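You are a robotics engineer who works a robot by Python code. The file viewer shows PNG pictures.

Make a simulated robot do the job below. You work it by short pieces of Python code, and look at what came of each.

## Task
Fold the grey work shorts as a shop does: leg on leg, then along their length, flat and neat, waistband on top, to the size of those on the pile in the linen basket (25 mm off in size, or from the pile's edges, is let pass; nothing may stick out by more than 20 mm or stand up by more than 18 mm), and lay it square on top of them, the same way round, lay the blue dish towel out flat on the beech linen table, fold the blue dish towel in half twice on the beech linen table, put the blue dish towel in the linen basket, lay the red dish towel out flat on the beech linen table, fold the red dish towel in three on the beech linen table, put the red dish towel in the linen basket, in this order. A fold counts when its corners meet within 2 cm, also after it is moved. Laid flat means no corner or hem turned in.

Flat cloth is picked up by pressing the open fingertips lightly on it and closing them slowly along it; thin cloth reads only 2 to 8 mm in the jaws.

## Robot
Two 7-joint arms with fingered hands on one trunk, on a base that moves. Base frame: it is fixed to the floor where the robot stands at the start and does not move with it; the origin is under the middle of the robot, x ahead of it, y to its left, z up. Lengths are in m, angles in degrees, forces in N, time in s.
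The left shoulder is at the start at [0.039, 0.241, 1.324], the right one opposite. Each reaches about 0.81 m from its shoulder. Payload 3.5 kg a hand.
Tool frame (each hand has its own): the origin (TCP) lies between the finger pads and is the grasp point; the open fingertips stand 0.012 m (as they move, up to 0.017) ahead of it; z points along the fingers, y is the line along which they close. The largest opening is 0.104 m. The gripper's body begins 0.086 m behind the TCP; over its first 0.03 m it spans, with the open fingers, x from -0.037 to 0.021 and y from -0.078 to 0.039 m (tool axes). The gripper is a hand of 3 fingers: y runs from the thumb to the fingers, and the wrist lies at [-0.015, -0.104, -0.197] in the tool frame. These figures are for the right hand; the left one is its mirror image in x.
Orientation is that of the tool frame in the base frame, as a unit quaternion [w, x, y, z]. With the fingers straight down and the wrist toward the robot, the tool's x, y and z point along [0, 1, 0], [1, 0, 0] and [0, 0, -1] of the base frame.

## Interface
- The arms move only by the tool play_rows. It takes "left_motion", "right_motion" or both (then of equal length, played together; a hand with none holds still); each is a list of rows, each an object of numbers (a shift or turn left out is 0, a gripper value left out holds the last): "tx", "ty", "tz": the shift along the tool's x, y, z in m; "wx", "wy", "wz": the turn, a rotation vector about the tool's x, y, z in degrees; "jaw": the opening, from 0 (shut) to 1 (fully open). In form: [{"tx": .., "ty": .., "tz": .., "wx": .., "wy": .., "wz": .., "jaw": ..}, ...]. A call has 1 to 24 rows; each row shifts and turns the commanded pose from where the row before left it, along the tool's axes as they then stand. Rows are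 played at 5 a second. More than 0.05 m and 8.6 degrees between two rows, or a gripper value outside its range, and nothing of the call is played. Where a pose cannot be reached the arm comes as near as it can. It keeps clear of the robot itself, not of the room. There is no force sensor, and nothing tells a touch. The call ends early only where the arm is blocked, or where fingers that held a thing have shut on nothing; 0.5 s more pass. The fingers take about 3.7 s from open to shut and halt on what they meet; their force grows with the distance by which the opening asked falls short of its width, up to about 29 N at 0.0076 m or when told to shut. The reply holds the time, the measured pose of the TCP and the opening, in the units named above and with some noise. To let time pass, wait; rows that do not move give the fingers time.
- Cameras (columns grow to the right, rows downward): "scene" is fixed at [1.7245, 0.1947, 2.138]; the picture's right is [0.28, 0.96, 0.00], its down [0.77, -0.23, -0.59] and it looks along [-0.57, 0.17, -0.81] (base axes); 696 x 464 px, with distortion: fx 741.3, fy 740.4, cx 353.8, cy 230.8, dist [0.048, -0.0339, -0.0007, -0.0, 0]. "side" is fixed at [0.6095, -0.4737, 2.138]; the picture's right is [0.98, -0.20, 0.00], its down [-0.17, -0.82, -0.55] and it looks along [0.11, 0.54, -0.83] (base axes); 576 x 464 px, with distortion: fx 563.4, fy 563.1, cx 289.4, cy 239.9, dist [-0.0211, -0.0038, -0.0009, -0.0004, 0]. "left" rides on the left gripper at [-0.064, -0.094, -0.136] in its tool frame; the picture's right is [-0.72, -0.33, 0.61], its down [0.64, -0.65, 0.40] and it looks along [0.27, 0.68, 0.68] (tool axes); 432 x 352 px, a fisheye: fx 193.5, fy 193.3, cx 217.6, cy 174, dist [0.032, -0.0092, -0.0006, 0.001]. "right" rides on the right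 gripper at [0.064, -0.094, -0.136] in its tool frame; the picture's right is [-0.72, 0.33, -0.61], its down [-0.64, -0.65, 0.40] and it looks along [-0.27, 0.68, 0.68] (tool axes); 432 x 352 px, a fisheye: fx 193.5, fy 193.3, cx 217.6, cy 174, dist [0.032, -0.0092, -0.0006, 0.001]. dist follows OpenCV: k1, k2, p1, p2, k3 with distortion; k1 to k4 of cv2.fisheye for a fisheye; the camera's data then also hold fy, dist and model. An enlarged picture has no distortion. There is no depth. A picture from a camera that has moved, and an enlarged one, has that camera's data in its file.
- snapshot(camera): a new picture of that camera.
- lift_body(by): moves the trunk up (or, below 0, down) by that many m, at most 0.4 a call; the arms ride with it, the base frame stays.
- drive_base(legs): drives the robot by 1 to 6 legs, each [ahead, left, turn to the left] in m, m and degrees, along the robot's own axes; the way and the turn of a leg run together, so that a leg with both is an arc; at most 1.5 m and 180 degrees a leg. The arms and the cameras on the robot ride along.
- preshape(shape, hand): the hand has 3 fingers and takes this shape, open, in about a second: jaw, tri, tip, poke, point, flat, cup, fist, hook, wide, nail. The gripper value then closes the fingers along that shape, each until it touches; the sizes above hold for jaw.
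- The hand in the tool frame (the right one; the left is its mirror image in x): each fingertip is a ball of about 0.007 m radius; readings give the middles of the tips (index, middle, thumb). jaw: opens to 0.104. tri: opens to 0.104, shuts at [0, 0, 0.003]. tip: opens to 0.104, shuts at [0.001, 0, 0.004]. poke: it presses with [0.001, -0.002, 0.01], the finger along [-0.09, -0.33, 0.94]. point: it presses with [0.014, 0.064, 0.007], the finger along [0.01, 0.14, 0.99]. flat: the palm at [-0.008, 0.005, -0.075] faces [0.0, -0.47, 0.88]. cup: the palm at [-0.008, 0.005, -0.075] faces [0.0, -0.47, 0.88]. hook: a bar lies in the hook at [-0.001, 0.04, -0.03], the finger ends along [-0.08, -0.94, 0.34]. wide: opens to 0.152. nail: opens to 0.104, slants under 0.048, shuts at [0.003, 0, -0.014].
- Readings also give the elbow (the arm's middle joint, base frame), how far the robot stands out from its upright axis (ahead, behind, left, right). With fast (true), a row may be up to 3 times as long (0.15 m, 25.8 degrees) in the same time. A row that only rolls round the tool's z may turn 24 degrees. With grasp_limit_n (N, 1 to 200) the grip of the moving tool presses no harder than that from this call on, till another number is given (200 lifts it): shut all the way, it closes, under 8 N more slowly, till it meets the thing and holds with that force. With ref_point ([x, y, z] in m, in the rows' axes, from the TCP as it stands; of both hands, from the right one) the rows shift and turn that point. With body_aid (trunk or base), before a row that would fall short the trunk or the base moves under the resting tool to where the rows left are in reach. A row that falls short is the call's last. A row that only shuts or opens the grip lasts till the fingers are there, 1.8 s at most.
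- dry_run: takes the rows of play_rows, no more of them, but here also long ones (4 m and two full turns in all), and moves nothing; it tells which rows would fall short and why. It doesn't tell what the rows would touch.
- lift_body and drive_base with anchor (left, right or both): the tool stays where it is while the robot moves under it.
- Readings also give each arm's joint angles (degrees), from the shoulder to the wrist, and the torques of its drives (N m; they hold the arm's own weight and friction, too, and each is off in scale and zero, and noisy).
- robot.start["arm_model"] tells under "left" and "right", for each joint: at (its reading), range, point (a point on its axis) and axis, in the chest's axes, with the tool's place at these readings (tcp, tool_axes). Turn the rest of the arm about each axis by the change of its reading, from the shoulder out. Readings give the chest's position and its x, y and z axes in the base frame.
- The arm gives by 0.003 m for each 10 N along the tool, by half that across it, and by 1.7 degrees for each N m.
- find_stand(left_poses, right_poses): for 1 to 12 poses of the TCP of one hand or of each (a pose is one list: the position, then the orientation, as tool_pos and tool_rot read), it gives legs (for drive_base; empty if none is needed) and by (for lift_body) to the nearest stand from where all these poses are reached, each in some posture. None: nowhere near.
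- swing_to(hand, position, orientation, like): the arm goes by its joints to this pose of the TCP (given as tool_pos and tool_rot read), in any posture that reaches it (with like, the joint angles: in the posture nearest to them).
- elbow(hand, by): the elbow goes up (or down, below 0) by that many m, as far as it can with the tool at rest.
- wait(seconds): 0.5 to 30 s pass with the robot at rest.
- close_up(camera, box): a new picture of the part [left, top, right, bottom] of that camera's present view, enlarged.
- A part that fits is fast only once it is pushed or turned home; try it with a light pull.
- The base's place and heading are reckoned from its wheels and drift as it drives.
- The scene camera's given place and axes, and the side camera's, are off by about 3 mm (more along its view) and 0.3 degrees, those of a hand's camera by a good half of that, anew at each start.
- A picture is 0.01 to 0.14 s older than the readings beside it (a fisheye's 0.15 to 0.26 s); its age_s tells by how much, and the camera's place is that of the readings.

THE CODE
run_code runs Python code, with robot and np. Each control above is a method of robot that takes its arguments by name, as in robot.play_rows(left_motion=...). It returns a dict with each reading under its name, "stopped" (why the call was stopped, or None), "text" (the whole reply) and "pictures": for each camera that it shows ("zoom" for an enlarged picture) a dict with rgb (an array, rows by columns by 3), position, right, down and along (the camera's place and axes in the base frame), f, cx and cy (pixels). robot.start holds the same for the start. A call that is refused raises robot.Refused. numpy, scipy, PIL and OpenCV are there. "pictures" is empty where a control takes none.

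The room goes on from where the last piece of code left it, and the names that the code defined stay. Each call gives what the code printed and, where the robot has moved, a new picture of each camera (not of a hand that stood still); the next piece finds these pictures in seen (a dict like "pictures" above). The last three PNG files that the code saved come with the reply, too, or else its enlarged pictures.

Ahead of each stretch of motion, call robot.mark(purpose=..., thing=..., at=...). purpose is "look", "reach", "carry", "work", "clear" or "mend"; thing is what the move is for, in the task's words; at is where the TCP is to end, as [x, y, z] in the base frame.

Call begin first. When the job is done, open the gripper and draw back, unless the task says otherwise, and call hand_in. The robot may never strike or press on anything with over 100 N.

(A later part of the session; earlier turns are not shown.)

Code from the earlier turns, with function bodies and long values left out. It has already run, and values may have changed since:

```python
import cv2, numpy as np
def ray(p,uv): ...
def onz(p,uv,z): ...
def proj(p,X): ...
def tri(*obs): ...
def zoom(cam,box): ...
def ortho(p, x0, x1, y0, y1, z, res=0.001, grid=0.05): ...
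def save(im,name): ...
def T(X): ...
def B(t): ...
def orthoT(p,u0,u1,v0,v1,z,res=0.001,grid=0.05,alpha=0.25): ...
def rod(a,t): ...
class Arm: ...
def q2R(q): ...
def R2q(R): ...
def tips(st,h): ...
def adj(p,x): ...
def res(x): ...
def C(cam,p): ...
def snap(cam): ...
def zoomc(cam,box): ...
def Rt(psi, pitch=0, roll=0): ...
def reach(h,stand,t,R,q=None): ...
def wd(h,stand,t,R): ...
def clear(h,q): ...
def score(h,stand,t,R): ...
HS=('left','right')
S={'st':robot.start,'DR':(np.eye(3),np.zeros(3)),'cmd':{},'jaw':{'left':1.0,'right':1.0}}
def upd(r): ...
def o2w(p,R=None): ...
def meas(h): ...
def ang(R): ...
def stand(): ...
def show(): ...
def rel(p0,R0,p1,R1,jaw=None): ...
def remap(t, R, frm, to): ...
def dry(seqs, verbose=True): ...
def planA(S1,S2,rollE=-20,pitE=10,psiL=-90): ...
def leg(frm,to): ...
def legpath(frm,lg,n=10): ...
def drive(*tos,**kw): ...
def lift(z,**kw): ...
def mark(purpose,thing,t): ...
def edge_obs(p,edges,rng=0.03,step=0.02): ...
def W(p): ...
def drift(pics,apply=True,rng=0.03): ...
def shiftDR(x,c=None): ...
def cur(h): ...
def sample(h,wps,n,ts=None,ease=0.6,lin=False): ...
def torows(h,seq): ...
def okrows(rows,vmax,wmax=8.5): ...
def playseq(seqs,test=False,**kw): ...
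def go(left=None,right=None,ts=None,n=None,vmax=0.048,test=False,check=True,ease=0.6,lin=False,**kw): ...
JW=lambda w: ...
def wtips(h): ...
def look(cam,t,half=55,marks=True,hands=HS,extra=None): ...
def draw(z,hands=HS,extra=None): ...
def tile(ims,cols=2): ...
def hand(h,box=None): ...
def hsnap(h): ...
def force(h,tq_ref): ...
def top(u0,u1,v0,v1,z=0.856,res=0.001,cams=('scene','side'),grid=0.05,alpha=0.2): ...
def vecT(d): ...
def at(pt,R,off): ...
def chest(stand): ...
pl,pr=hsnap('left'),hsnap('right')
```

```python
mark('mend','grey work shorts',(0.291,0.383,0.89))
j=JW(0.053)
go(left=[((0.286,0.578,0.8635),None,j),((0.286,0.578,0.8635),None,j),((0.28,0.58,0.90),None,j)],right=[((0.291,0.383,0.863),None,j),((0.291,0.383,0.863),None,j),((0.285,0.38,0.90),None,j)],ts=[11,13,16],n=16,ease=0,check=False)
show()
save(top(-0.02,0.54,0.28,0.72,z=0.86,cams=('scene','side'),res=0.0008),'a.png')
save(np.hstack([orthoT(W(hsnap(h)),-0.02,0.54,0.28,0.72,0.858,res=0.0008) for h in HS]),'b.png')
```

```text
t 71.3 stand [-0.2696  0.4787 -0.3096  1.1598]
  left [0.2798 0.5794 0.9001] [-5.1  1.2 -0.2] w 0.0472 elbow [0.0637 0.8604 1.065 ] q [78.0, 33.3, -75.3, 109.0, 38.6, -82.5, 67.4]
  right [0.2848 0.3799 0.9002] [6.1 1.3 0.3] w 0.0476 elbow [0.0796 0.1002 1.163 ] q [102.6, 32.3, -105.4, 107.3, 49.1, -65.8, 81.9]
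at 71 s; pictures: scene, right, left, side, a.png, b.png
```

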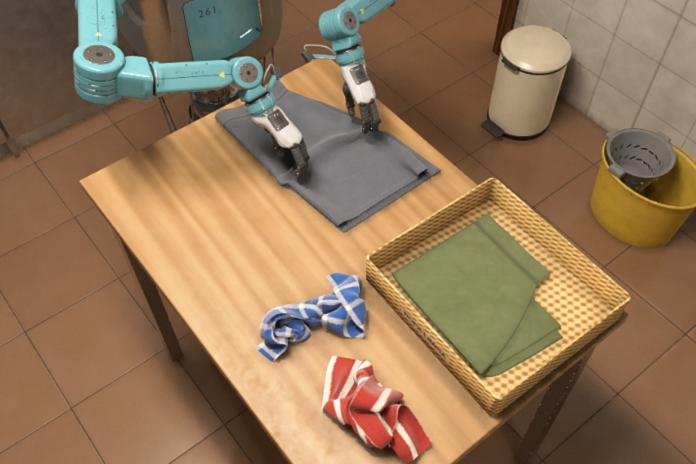

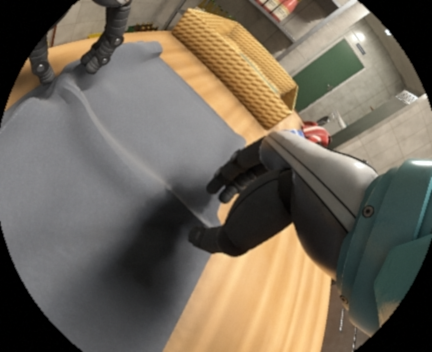

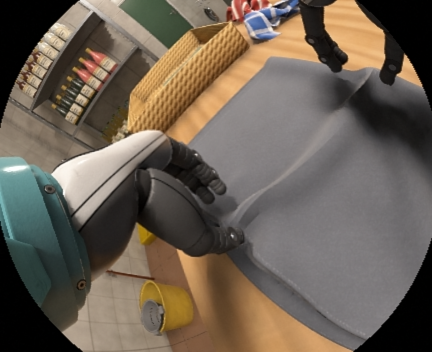

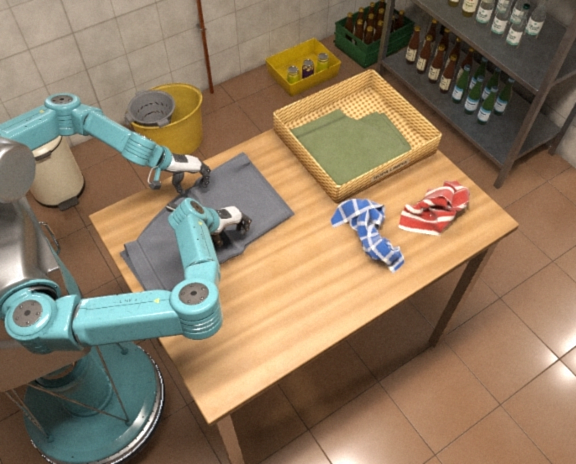

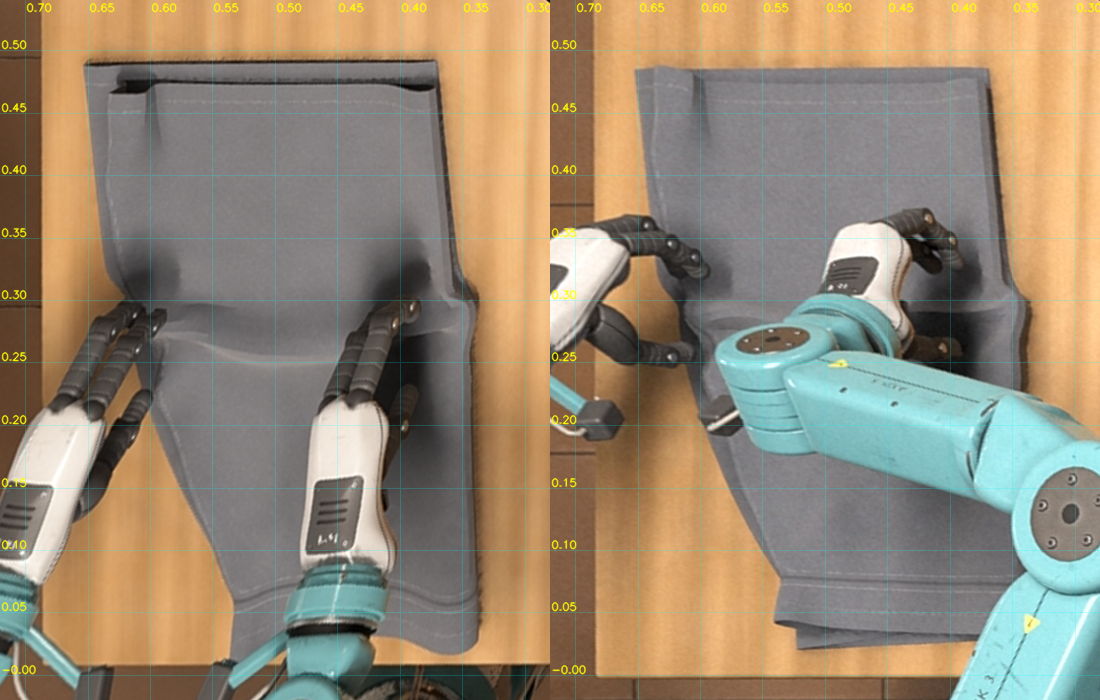

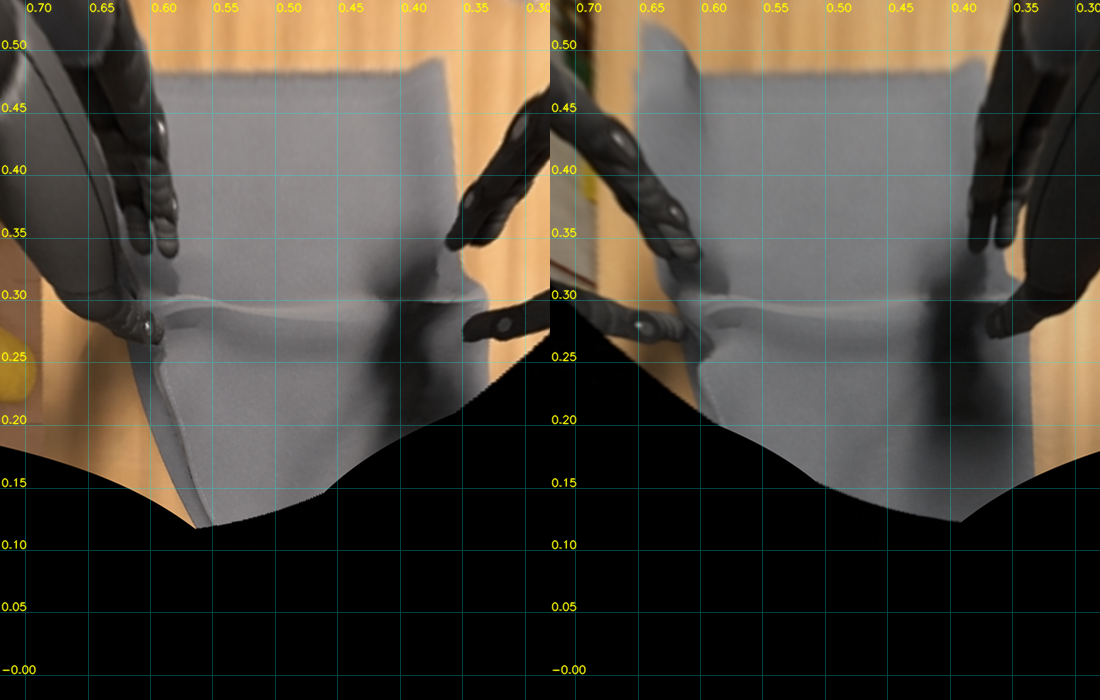

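```python
thL=(0,-0.032,0.003)
RL=Rt(22,18); RR=Rt(6,22)
mark('work','grey work shorts',(0.07,0.35,0.875))
go(left=[at((0.215,0.594,0.885),RL,thL),at((0.212,0.593,0.8585),RL,thL)],right=[at((0.115,0.352,0.895),RR,thL),at((0.105,0.349,0.860),RR,thL)],ts=[0.6,1],n=10)
show(); print(T(wtips('left')),T(wtips('right')))
save(tile([look('scene',(0.12,0.36,0.87),50),look('side',(0.21,0.59,0.87),40),hand('left'),hand('right')]),'a.png')
```

```text
dry: 10 rows right hand would fall short: row 5, 6 (row 5: joint 4 at its end (1 is at the shoulder); short by 0.011 m and 2.0 degrees; the last pose is in reach with the trunk moved by 0.05 m; with body_aid the robot looks for a place from which the rows are in reach)
left fingertips at the last pose, as now bent (base frame): [[0.545, 0.582, 0.878], [0.534, 0.594, 0.878], [0.495, 0.544, 0.858]]
right fingertips at the last pose, as now bent (base frame): [[0.532, 0.31, 0.884], [0.54, 0.295, 0.884], [0.479, 0.277, 0.86]]
Traceback (most recent call last):
  File "code49", line 5, in <module>
    go(left=[at((0.215,0.594,0.885),RL,thL),at((0.212,0.593,0.8585),RL,thL)],right=[at((0.115,0.352,0.895),RR,thL),at((0.105,0.349,0.860),RR,thL)],ts=[0.6,1],n=10)
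    ~~^^^^^^^^^^^^^^^^^^^^^^^^^^^^^^^^^^^^^^^^^^^^^^^^^^^^^^^^^^^^^^^^^^^^^^^^^^^^^^^^^^^^^^^^^^^^^^^^^^^^^^^^^^^^^^^^^^^^^^^^^^^^^^^^^^^^^^^^^^^^^^^^^^^^^^^^^^^^^
  File "code17", line 49, in go
    if not ok: raise Exception('out of reach')
               ^^^^^^^^^^^^^^^^^^^^^^^^^^^^^^^
Exception: out of reach
at 71 s; pictures: scene, side
```

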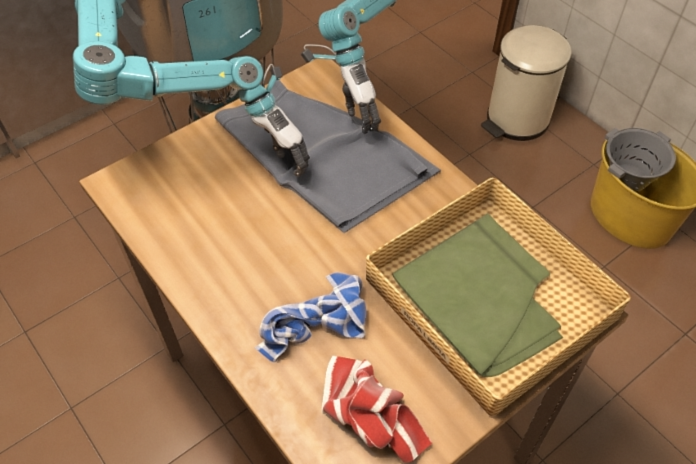

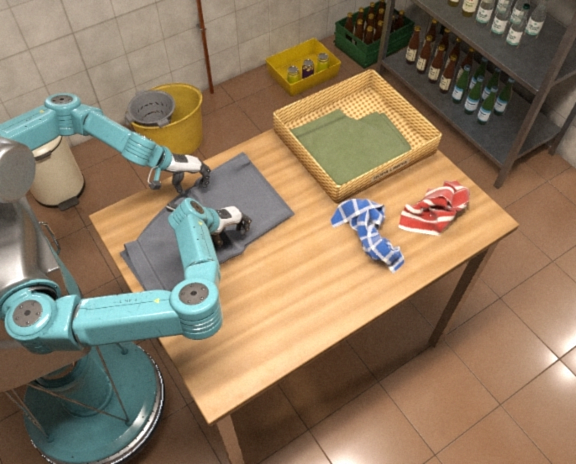

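```python
show()
Sn=stand()
for S5 in ((-0.52,0.46,0,Sn[3]),(-0.55,0.46,0,Sn[3])):
    RL=Rt(8,33); RR=Rt(4,25)
    seqL=[(S5,*at((0.212,0.593,0.8585),RL,thL)),(S5,*at((0.152,0.593,0.8585),RL,thL)),(S5,(0.03,0.50,0.88),Rt(-5,0)),(S5,(-0.05,0.51,0.87),Rt(-12,50)),(S5,(-0.015,0.505,0.862),Rt(-12,50)),(S5,(0.0,0.505,0.98),Rt(-12,35))]
    seqR=[(S5,*at((0.105,0.349,0.860),RR,thL)),(S5,*at((0.04,0.349,0.860),RR,thL)),(S5,(0.0,0.36,0.90),Rt(8,30)),(S5,(-0.05,0.36,0.87),Rt(12,50)),(S5,(-0.015,0.365,0.862),Rt(12,50)),(S5,(0.0,0.365,0.98),Rt(12,35))]
    print(S5,[float(round(wd('left',*a),3)) for a in seqL],[float(round(wd('right',*a),3)) for a in seqR])
    r=dry({'left':seqL,'right':seqR},verbose=False); print(r['text'].split('left fingertips')[0])
```

```text
t 71.3 stand [-0.2696  0.4787 -0.3096  1.1598]
  left [0.2798 0.5794 0.9001] [-5.1  1.2 -0.2] w 0.0472 elbow [0.0637 0.8604 1.065 ] q [78.0, 33.3, -75.3, 109.0, 38.6, -82.5, 67.4]
  right [0.2848 0.3799 0.9002] [6.1 1.3 0.3] w 0.0476 elbow [0.0796 0.1002 1.163 ] q [102.6, 32.3, -105.4, 107.3, 49.1, -65.8, 81.9]
(-0.52, 0.46, 0, np.float64(1.1598)) [0.524, 0.47, 0.416, 0.327, 0.355, 0.296] [0.435, 0.377, 0.307, 0.31, 0.339, 0.275]
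every row is in reach

(-0.55, 0.46, 0, np.float64(1.1598)) [0.552, 0.497, 0.443, 0.344, 0.374, 0.321] [0.463, 0.404, 0.332, 0.329, 0.359, 0.303]
every row is in reach
at 71 s; pictures: scene, side
```

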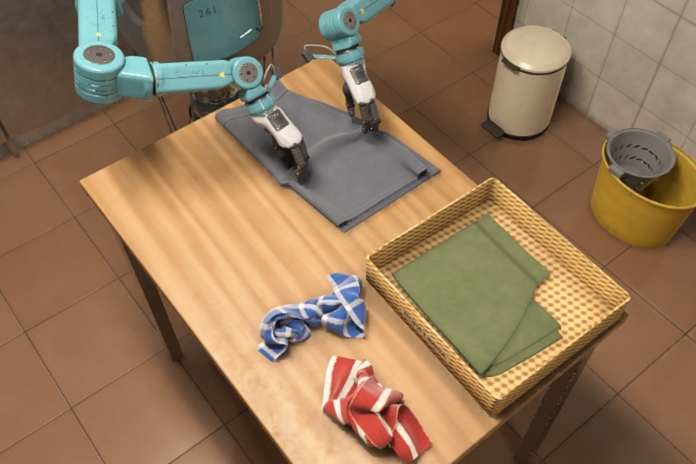

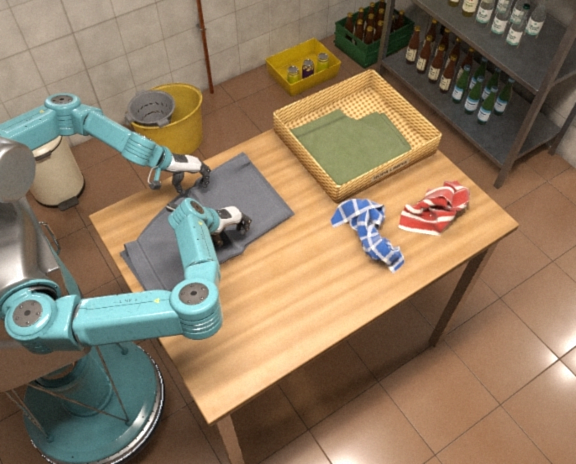

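```python
mark('work','grey work shorts',(0.07,0.35,0.875))
r=drive((-0.53,0.475,0))
pl,pr=hsnap('left'),hsnap('right')
x=drift([pl,pr]); show()
RL=Rt(8,33); RR=Rt(4,25)
go(left=[at((0.20,0.596,0.892),RL,thL),at((0.212,0.593,0.872),RL,thL)],right=[at((0.095,0.35,0.897),RR,thL),at((0.105,0.349,0.882),RR,thL)],ts=[0.8,1],n=9)
show()
save(tile([look('scene',(0.12,0.36,0.87),50),look('side',(0.21,0.59,0.87),40),hand('left'),hand('right')]),'a.png')
```

```text
drift [0.0095 0.0107] -0.3576542582304195 n 80 inl [(0.0, 38), (0.9955, 0), (-0.003, 1), (0.6935, 26)]
t 73.4 stand [-0.5282  0.4845 -0.2672  1.1598]
  left [0.0216 0.5818 0.9004] [-5.2  1.2 -0.2] w 0.0519 elbow [-0.1941  0.8638  1.065 ] q [78.0, 33.3, -75.3, 109.0, 38.6, -82.5, 67.3]
  right [0.0258 0.3816 0.9005] [5.9 1.3 0.1] w 0.0519 elbow [-0.1802  0.1024  1.163 ] q [102.6, 32.3, -105.3, 107.3, 49.1, -65.8, 81.9]
dry: 9 rows ok
t 75.7 stand [-0.5288  0.4845 -0.2672  1.1598]
  left [0.2361 0.5961 0.8924] [ 8.  32.8 -0.2] w 0.0519 elbow [-0.1697  0.7647  1.041 ] q [75.8, 13.6, -77.4, 60.6, -2.5, -54.1, 82.4]
  right [0.1325 0.3511 0.8979] [ 4.1 25.2  0.3] w 0.0519 elbow [-0.1851  0.0979  1.123 ] q [94.2, 33.2, -106.0, 95.8, 15.0, -55.1, 94.0]
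at 76 s; pictures: scene, right, left, side, a.png
```

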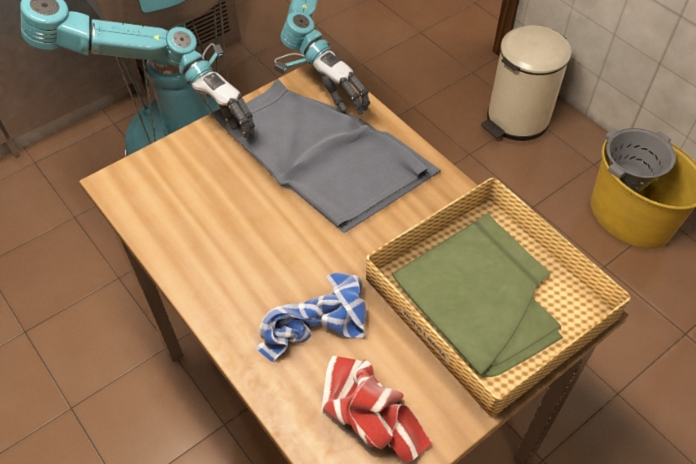

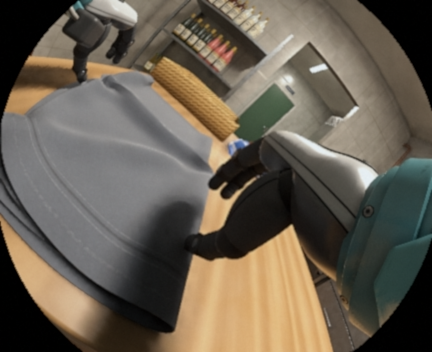

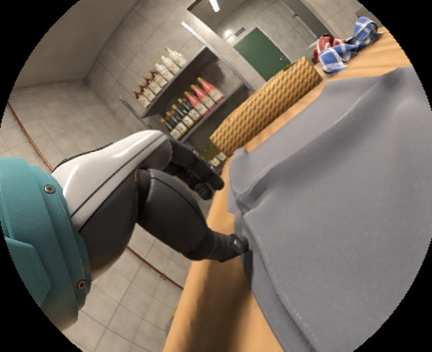

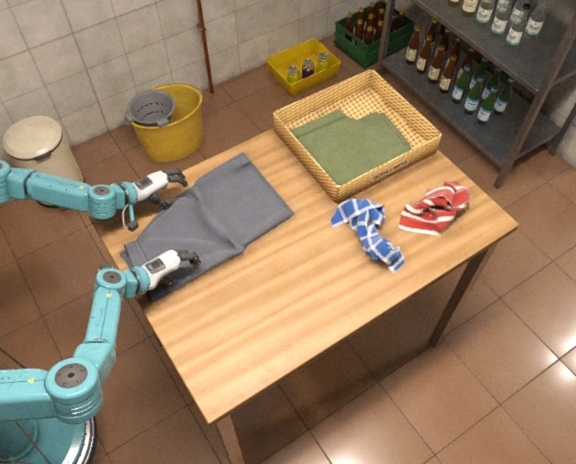

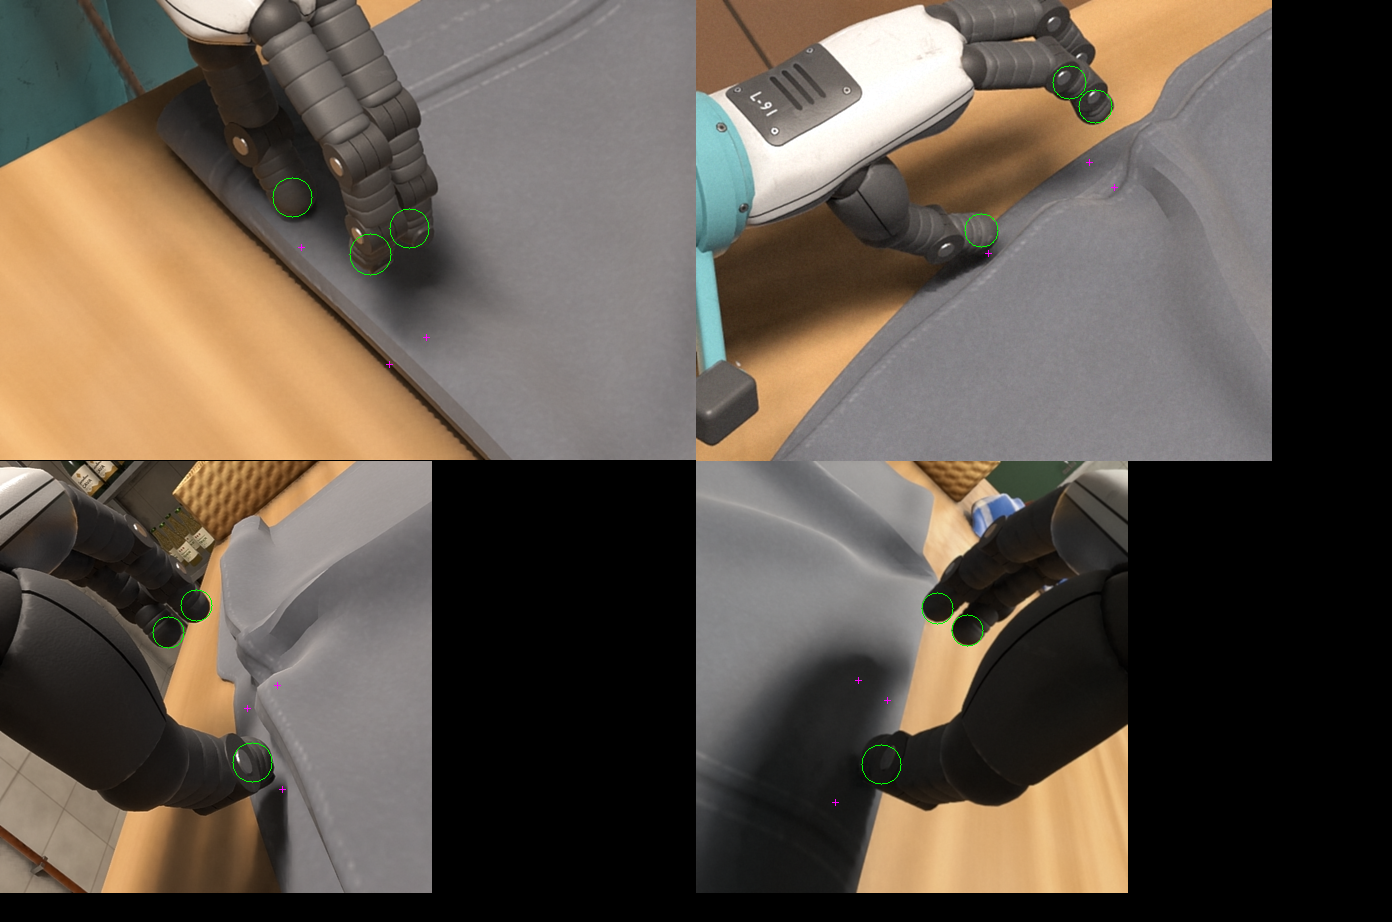

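```python
go(left=[at((0.212,0.594,0.8585),RL,thL),at((0.212,0.594,0.8585),RL,thL),at((0.152,0.594,0.8585),RL,thL)],right=[at((0.105,0.348,0.860),RR,thL),at((0.105,0.348,0.860),RR,thL),at((0.040,0.348,0.860),RR,thL)],ts=[4,5,13],n=13,ease=0)
show(); print(T(wtips('left')),T(wtips('right')))
save(top(-0.08,0.50,0.28,0.72,z=0.86,cams=('scene','side'),res=0.0008),'a.png')
save(tile([hand('left',[130,130,330,340]),hand('right',[0,100,280,352])]),'b.png')
```

```text
dry: 13 rows ok
t 78.9 stand [-0.5288  0.4845 -0.2672  1.1595]
  left [0.1767 0.5963 0.8814] [ 8.  32.9 -0.4] w 0.0534 elbow [-0.1883  0.806   1.021 ] q [71.0, 21.6, -78.3, 80.7, -5.9, -65.6, 85.4]
  right [0.0686 0.3503 0.8796] [ 4.2 25.3  0.3] w 0.055 elbow [-0.2022  0.0755  1.107 ] q [90.3, 38.3, -106.6, 110.3, 7.5, -65.1, 98.5]
[[0.2074 0.5946 0.8964]
 [0.2048 0.6115 0.8955]
 [0.1502 0.5928 0.8596]] [[0.0997 0.3584 0.8899]
 [0.1021 0.3417 0.8907]
 [0.0368 0.3477 0.8628]]
at 79 s; pictures: scene, right, left, side, a.png, b.png
```

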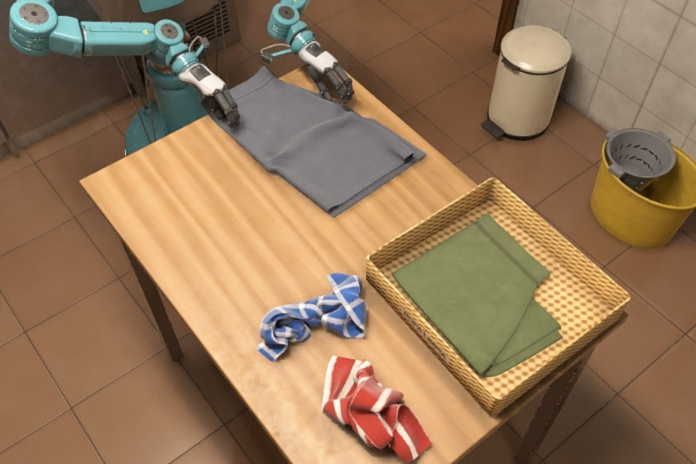

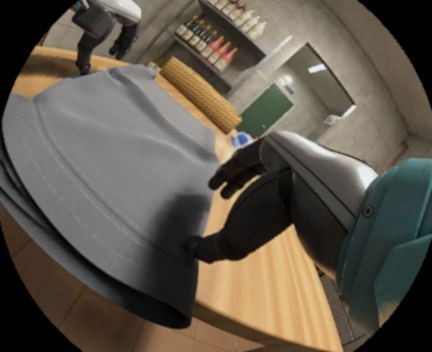

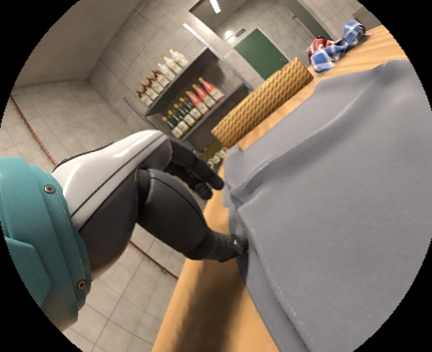

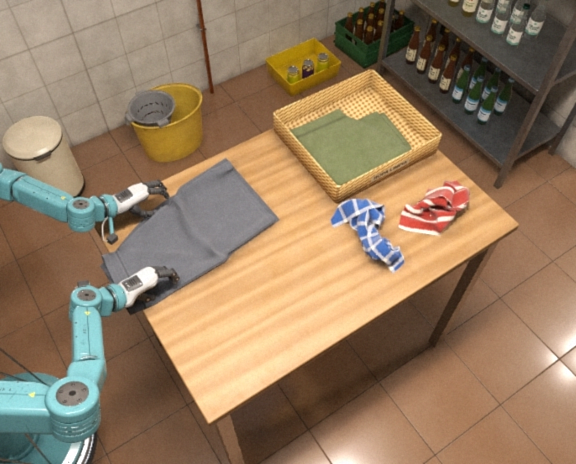

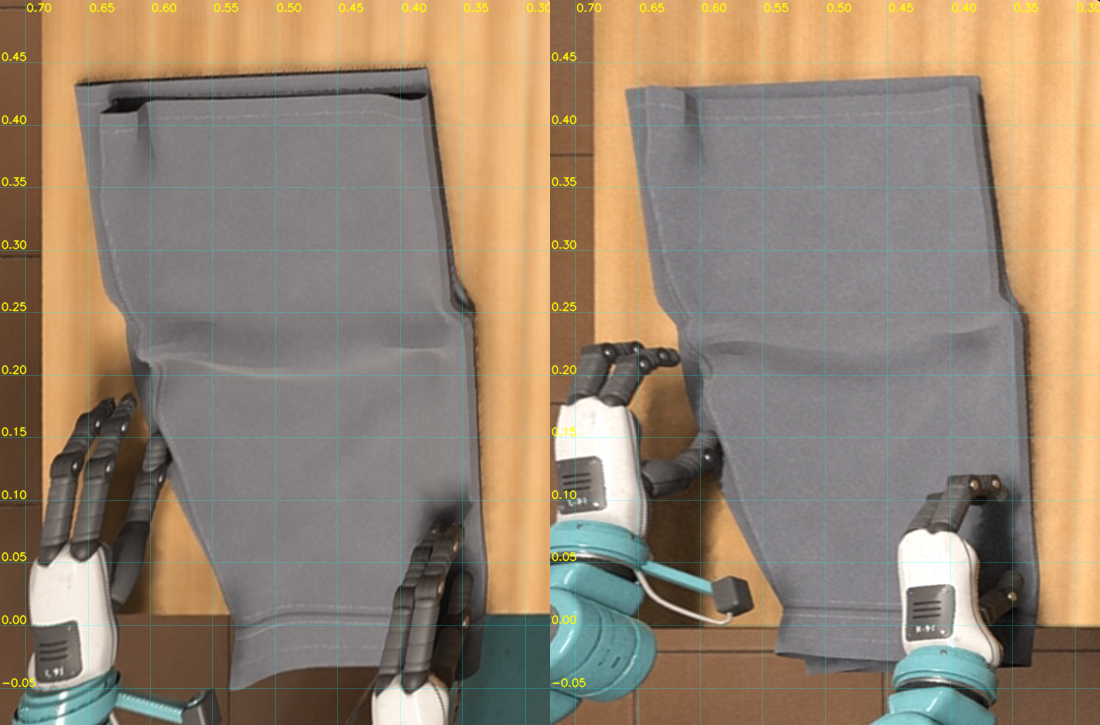

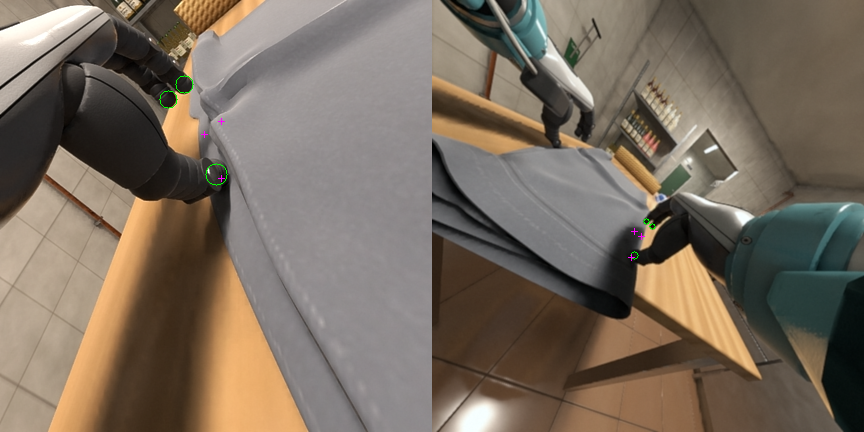

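```python
RL2=Rt(0,25)
go(left=[at((0.145,0.59,0.885),RL,thL),at((0.06,0.53,0.895),RL2,thL),at((0.040,0.517,0.861),RL2,thL),at((0.040,0.517,0.8605),RL2,thL),at((0.026,0.517,0.8605),RL2,thL)],ts=[2,6,9,10,13],n=13,ease=0)
show(); print(T(wtips('left')))
save(top(-0.08,0.50,0.28,0.72,z=0.86,cams=('scene','side'),res=0.0008),'a.png')
save(tile([cv2.resize(hand('left',[170,170,350,352]),None,fx=1.3,fy=1.3),cv2.resize(hand('right',[0,70,130,260]),None,fx=1.3,fy=1.3)]),'b.png')
```

```text
dry: 13 rows ok
t 82.0 stand [-0.5288  0.4845 -0.2672  1.1597]
  left [0.0536 0.5164 0.8785] [-0.1 25.2 -0. ] w 0.0515 elbow [-0.1951  0.8022  1.006 ] q [67.9, 20.9, -80.9, 104.4, -0.7, -83.5, 81.8]
  right [0.0676 0.3504 0.8795] [ 4.1 25.2  0.3] w 0.0538 elbow [-0.2025  0.0745  1.107 ] q [90.3, 38.3, -106.6, 110.5, 7.8, -65.1, 98.3]
[[0.0856 0.5105 0.8892]
 [0.0851 0.5276 0.8885]
 [0.0261 0.5159 0.862 ]]
at 82 s; pictures: scene, left, side, a.png, b.png
```

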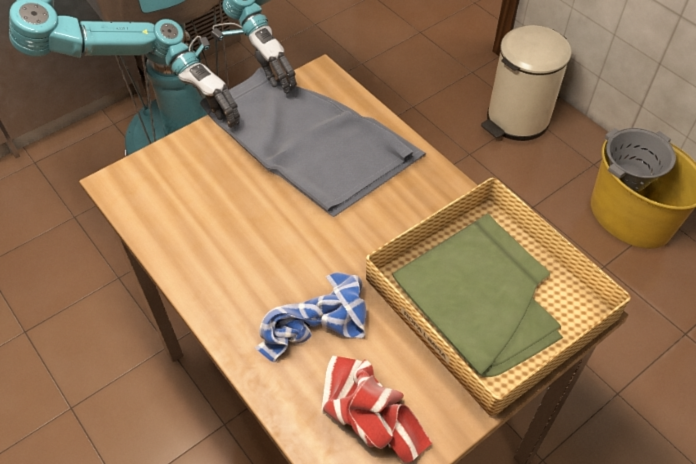

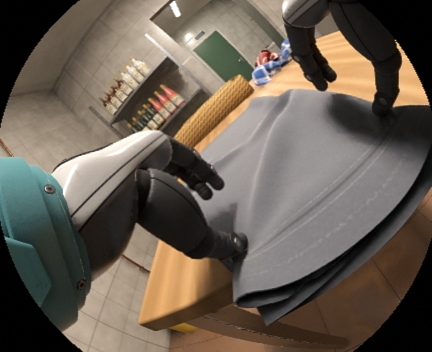

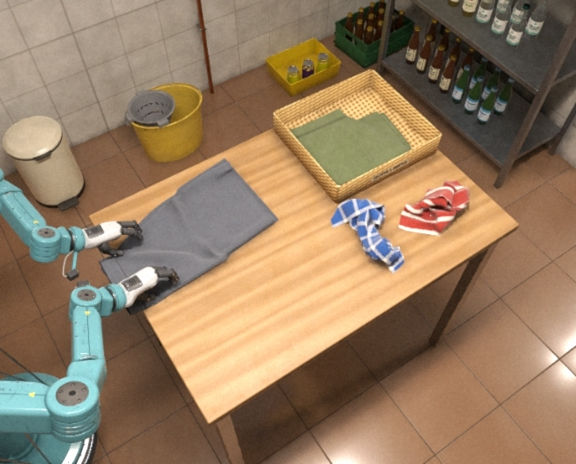

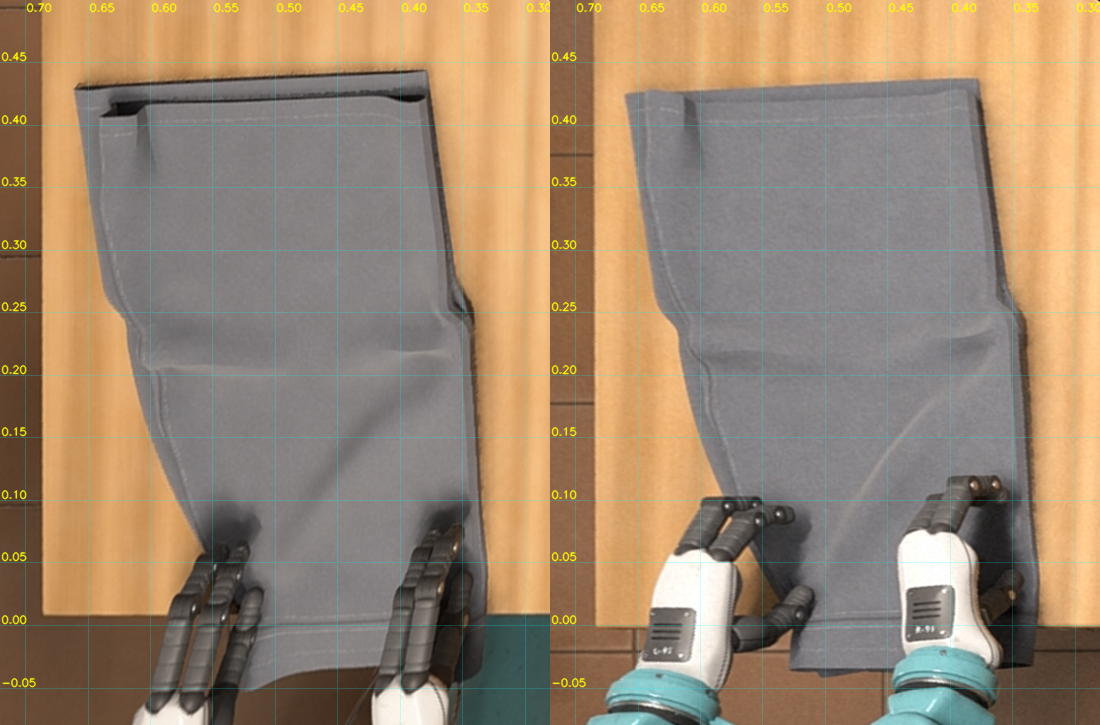

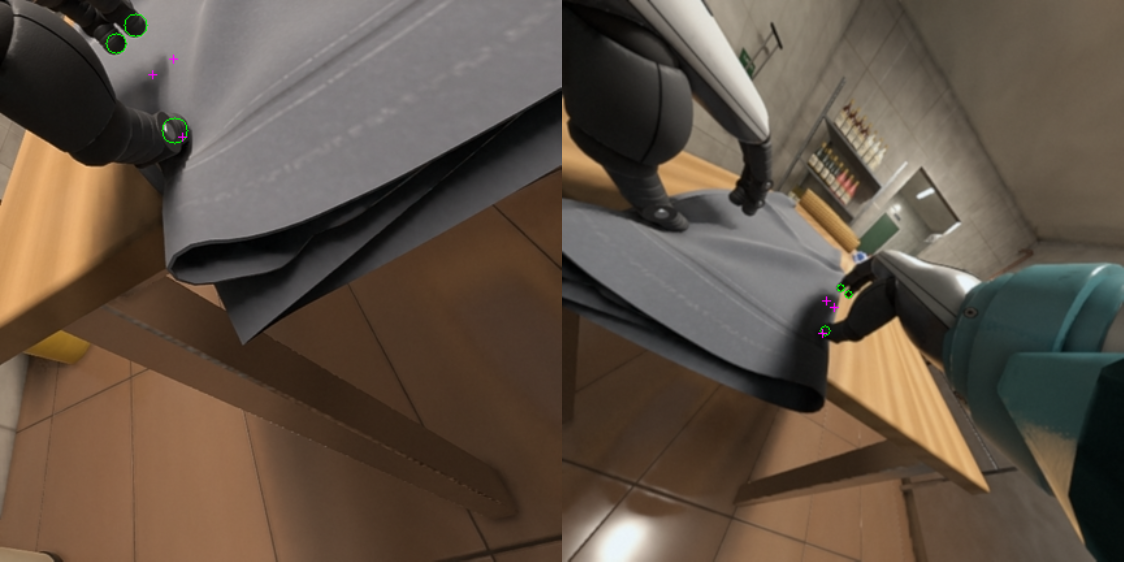

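```python
mark('reach','grey work shorts',(-0.011,0.36,0.858))
th2=(0,-0.034,0.003); j=JW(0.055)
CL=Rt(0,55,-18); CR=Rt(0,55,18)
wl=[(*at((0.02,0.517,0.893),Rt(0,28,-3),th2),j),at((-0.045,0.505,0.893),Rt(0,42,-12),th2),at((-0.058,0.497,0.858),Rt(0,52,-17),th2),at((-0.052,0.494,0.832),CL,th2),((-0.0115,0.494,0.861),CL)]
wr=[(*at((0.03,0.348,0.893),Rt(3,28,3),th2),j),at((-0.045,0.355,0.893),Rt(1,42,12),th2),at((-0.058,0.359,0.858),Rt(0,52,17),th2),at((-0.052,0.36,0.832),CR,th2),((-0.0115,0.36,0.861),CR)]
go(left=wl,right=wr,ts=[3,8,11,13,16],n=16,ease=0.2)
show(); print(T(wtips('left')),T(wtips('right')))
save(tile([cv2.resize(hand('left',[170,130,330,300]),None,fx=1.3,fy=1.3),cv2.resize(hand('right',[110,130,270,300]),None,fx=1.3,fy=1.3),look('side',(-0.02,0.43,0.86),55),look('scene',(-0.02,0.43,0.86),65)]),'b.png')
```

```text
dry: 16 rows ok
t 85.9 stand [-0.5288  0.4845 -0.2672  1.1591]
  left [-0.012   0.4937  0.8614] [  0.1  54.9 -18.3] w 0.0554 elbow [-0.2499  0.8379  0.956 ] q [54.6, 27.9, -96.6, 108.3, -53.9, -74.7, 112.9]
  right [-0.0122  0.3598  0.861 ] [-0.3 55.1 18.4] w 0.055 elbow [-0.2561  0.0489  1.026 ] q [69.0, 44.4, -114.5, 115.1, -55.7, -76.1, 130.0]
[[ 0.0095  0.4869  0.8901]
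 [ 0.0137  0.5022  0.8853]
 [-0.0309  0.4921  0.8305]] [[ 0.0087  0.3664  0.888 ]
 [ 0.0134  0.3504  0.8851]
 [-0.0311  0.3611  0.8298]]
at 86 s; pictures: scene, right, left, side, b.png
```

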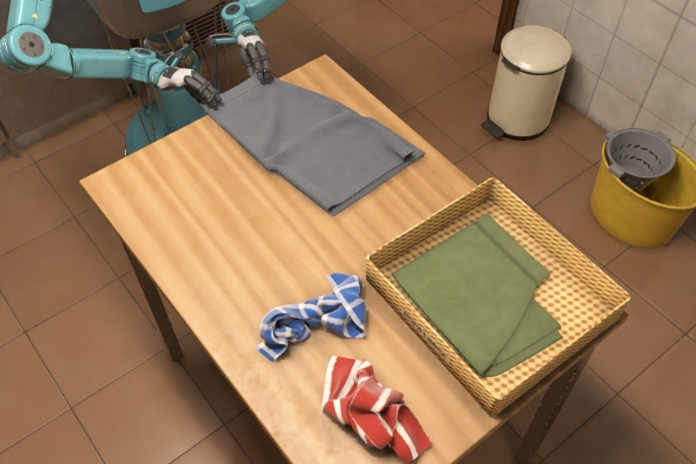

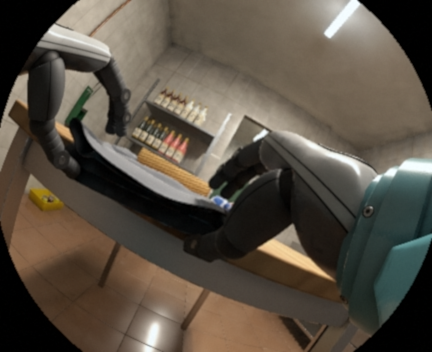

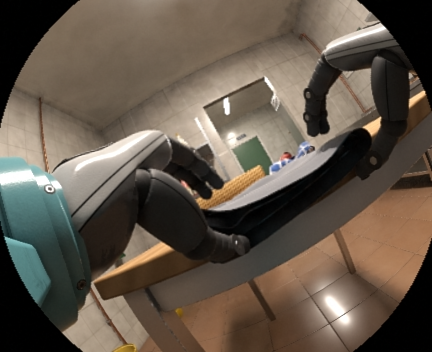

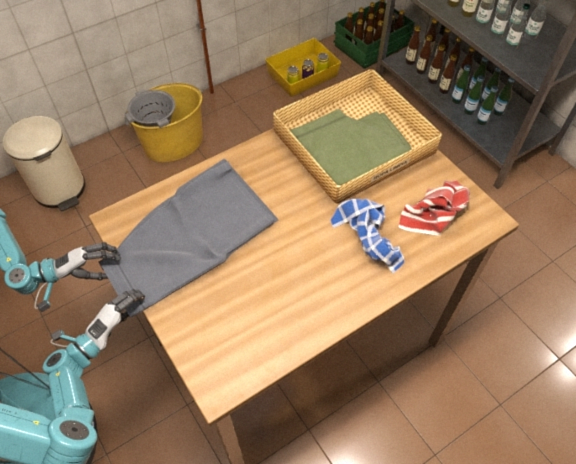

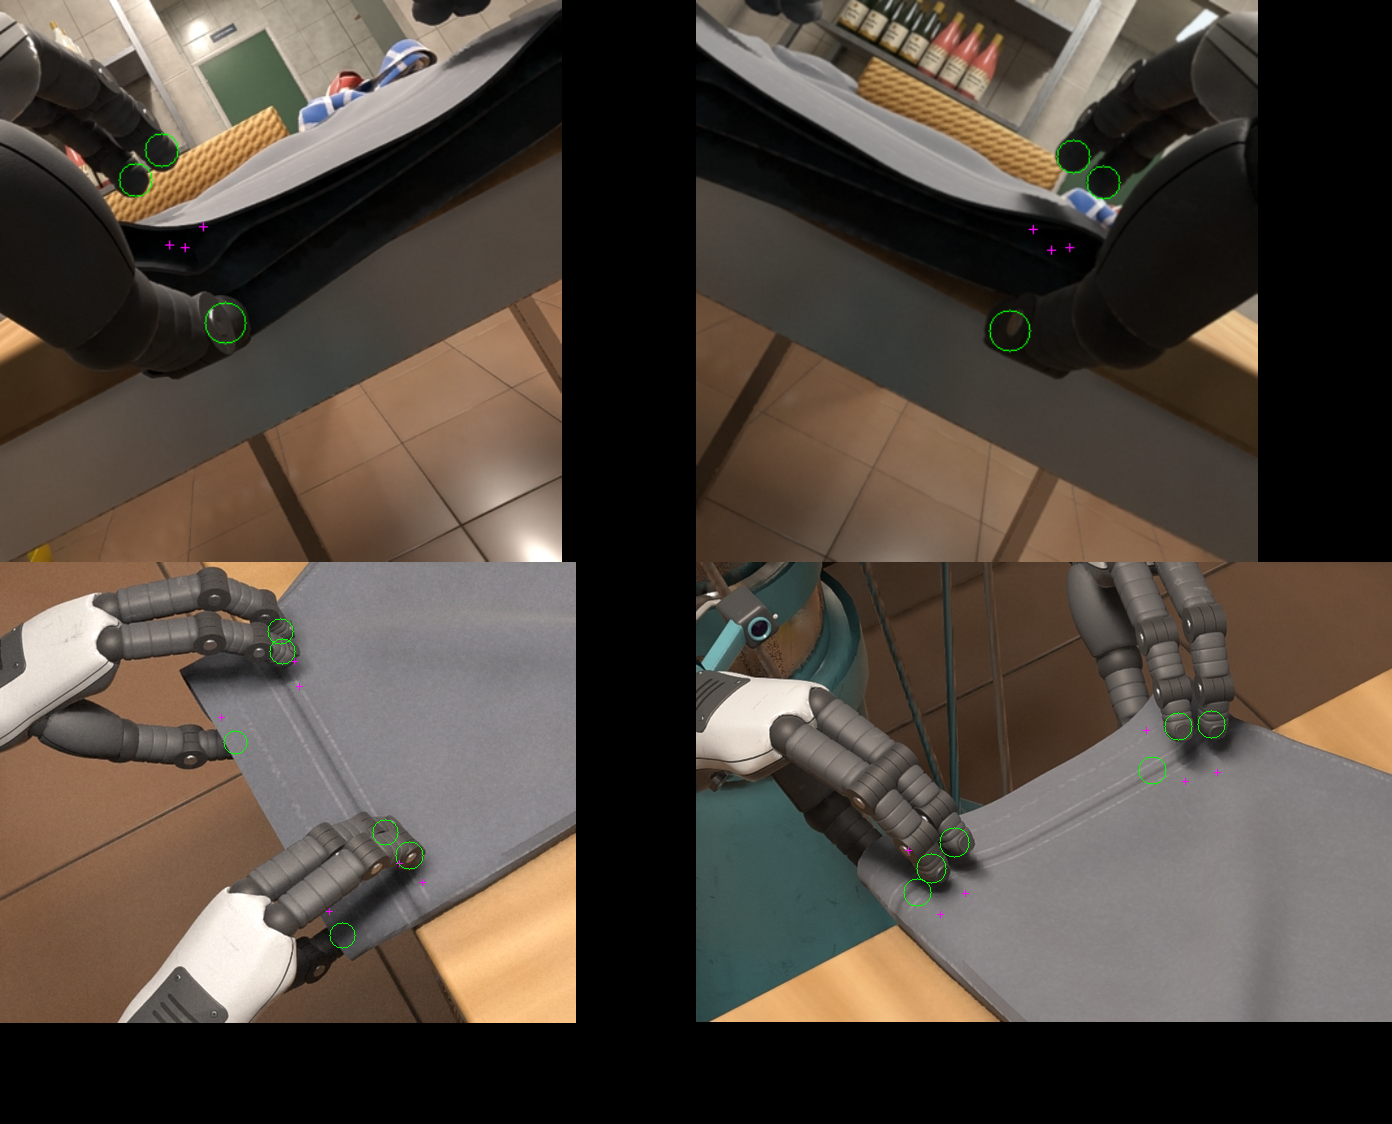

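```python
mark('carry','grey work shorts',(0.03,0.36,0.95))
go(left=[((-0.0095,0.496,0.861),None,0.0),((-0.0095,0.496,0.861),None,0.0)],right=[((-0.0095,0.36,0.861),None,0.0),((-0.0095,0.36,0.861),None,0.0)],ts=[10,13],n=13,ease=0,check=False)
print(S['st']['left_width'],S['st']['right_width'])
go(left=[((0.025,0.496,0.95),Rt(0,42,-18))],right=[((0.025,0.36,0.95),Rt(0,42,18))],n=6)
show()
save(tile([cv2.resize(hand('left',[150,100,400,330]),None,fx=1.3,fy=1.3),cv2.resize(hand('right',[30,100,280,330]),None,fx=1.3,fy=1.3),look('side',(0.1,0.45,0.90),90,marks=False),look('scene',(0.15,0.45,0.90),110,marks=False)]),'b.png')
```

```text
0.0117 0.0094
dry: 6 rows ok
t 92.7 stand [-0.5288  0.4845 -0.2672  1.16  ]
  left [0.0242 0.4965 0.9498] [ -0.1  42.2 -18. ] w 0.0113 elbow [-0.2102  0.8496  1.016 ] q [68.4, 30.4, -85.9, 119.9, -19.0, -74.5, 97.8]
  right [0.0246 0.3604 0.9496] [-0.2 41.9 18.3] w 0.009 elbow [-0.244   0.0272  1.101 ] q [86.7, 50.0, -106.5, 126.8, -20.0, -64.8, 116.4]
at 93 s; pictures: scene, right, left, side, b.png
```

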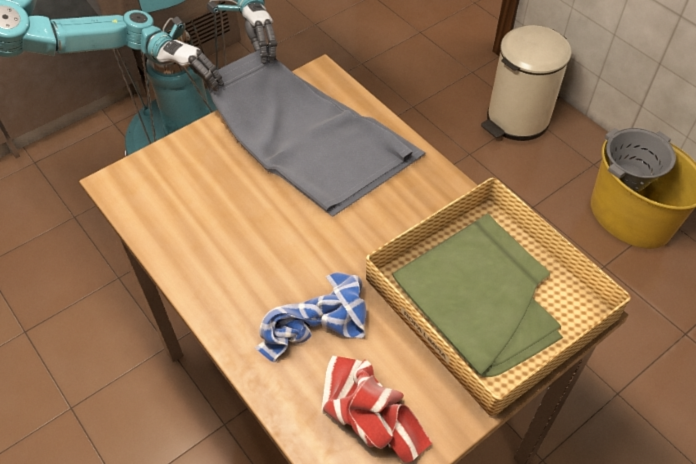

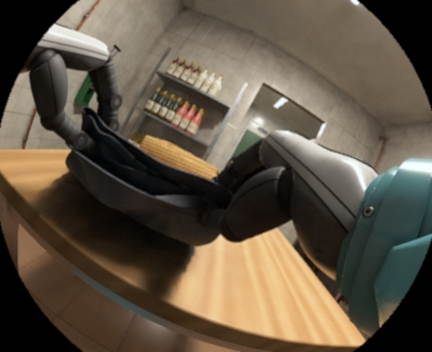

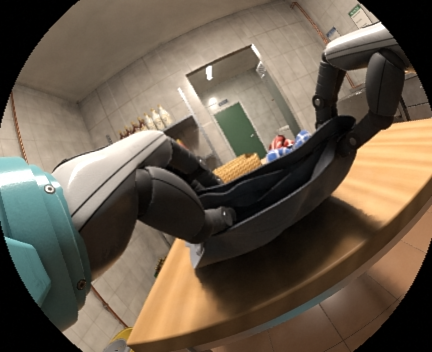

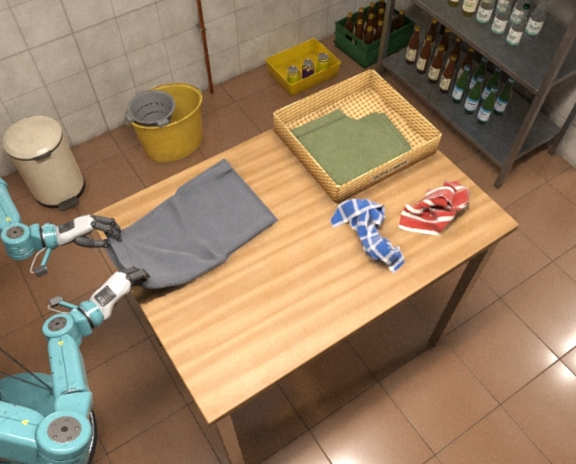

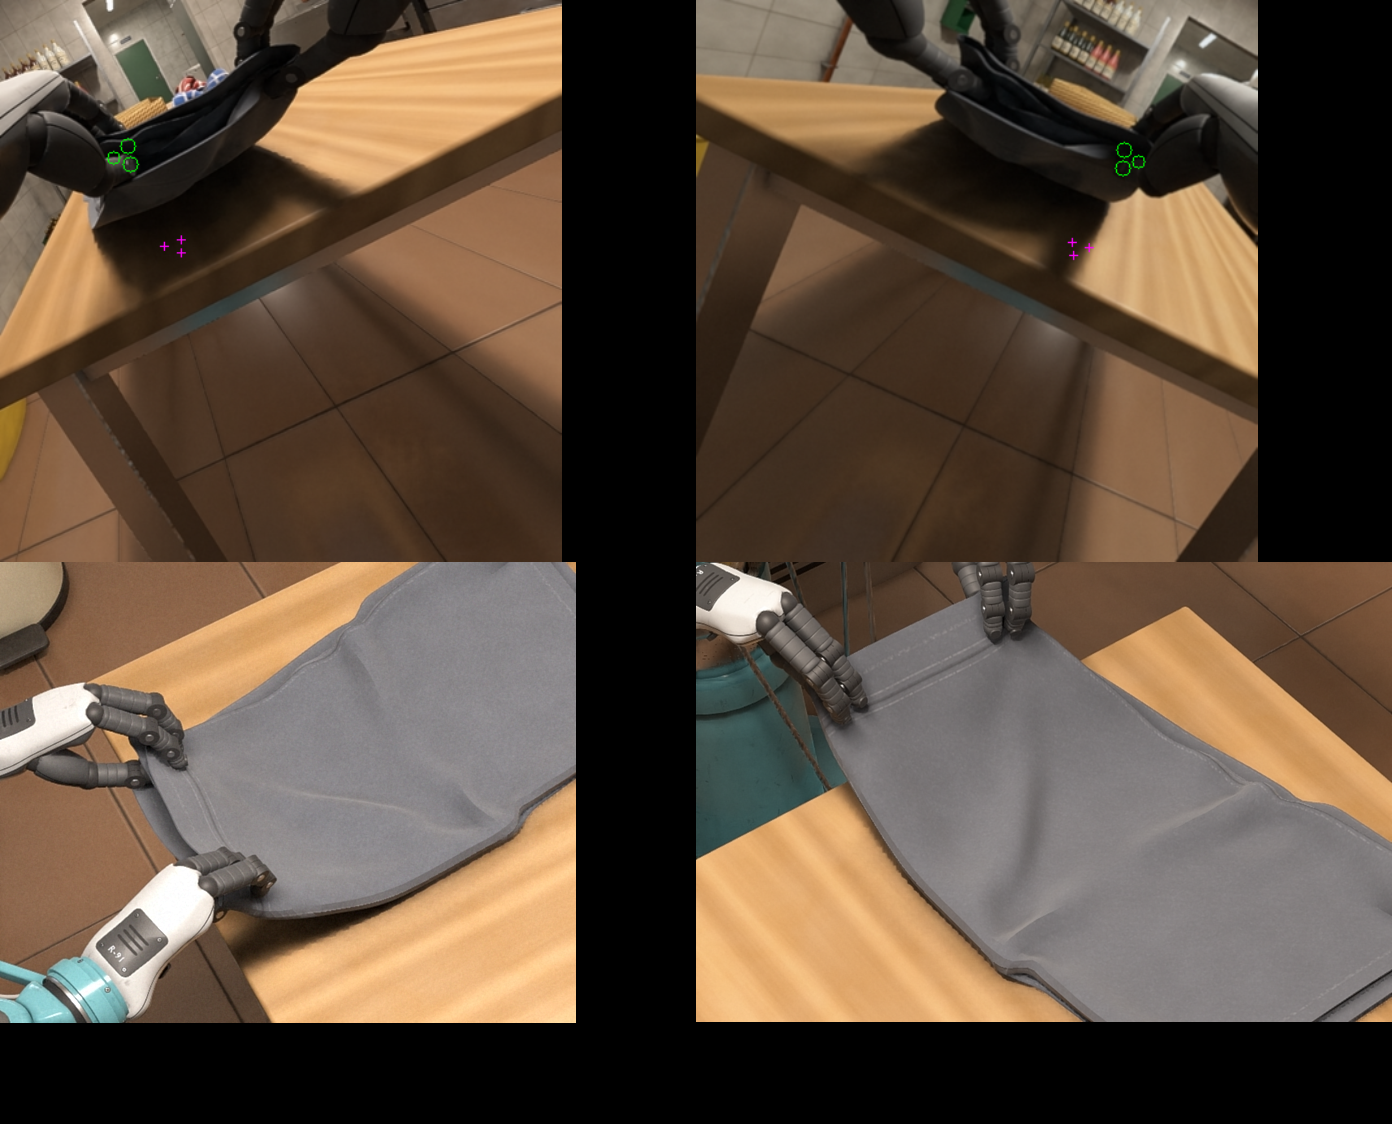

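```python
def bright(im,g=0.55): return (255*(im/255.)**g).astype(np.uint8)
ims=[bright(zoom('left',b)['rgb']) for b in ([180,175,270,275],[290,95,380,195])]+[bright(zoom('right',b)['rgb']) for b in ([55,95,145,195],[165,165,255,265])]
save(tile([cv2.resize(i,None,fx=1.3,fy=1.3) for i in ims]),'b.png')
```

```text
at 93 s; pictures: b.png
```

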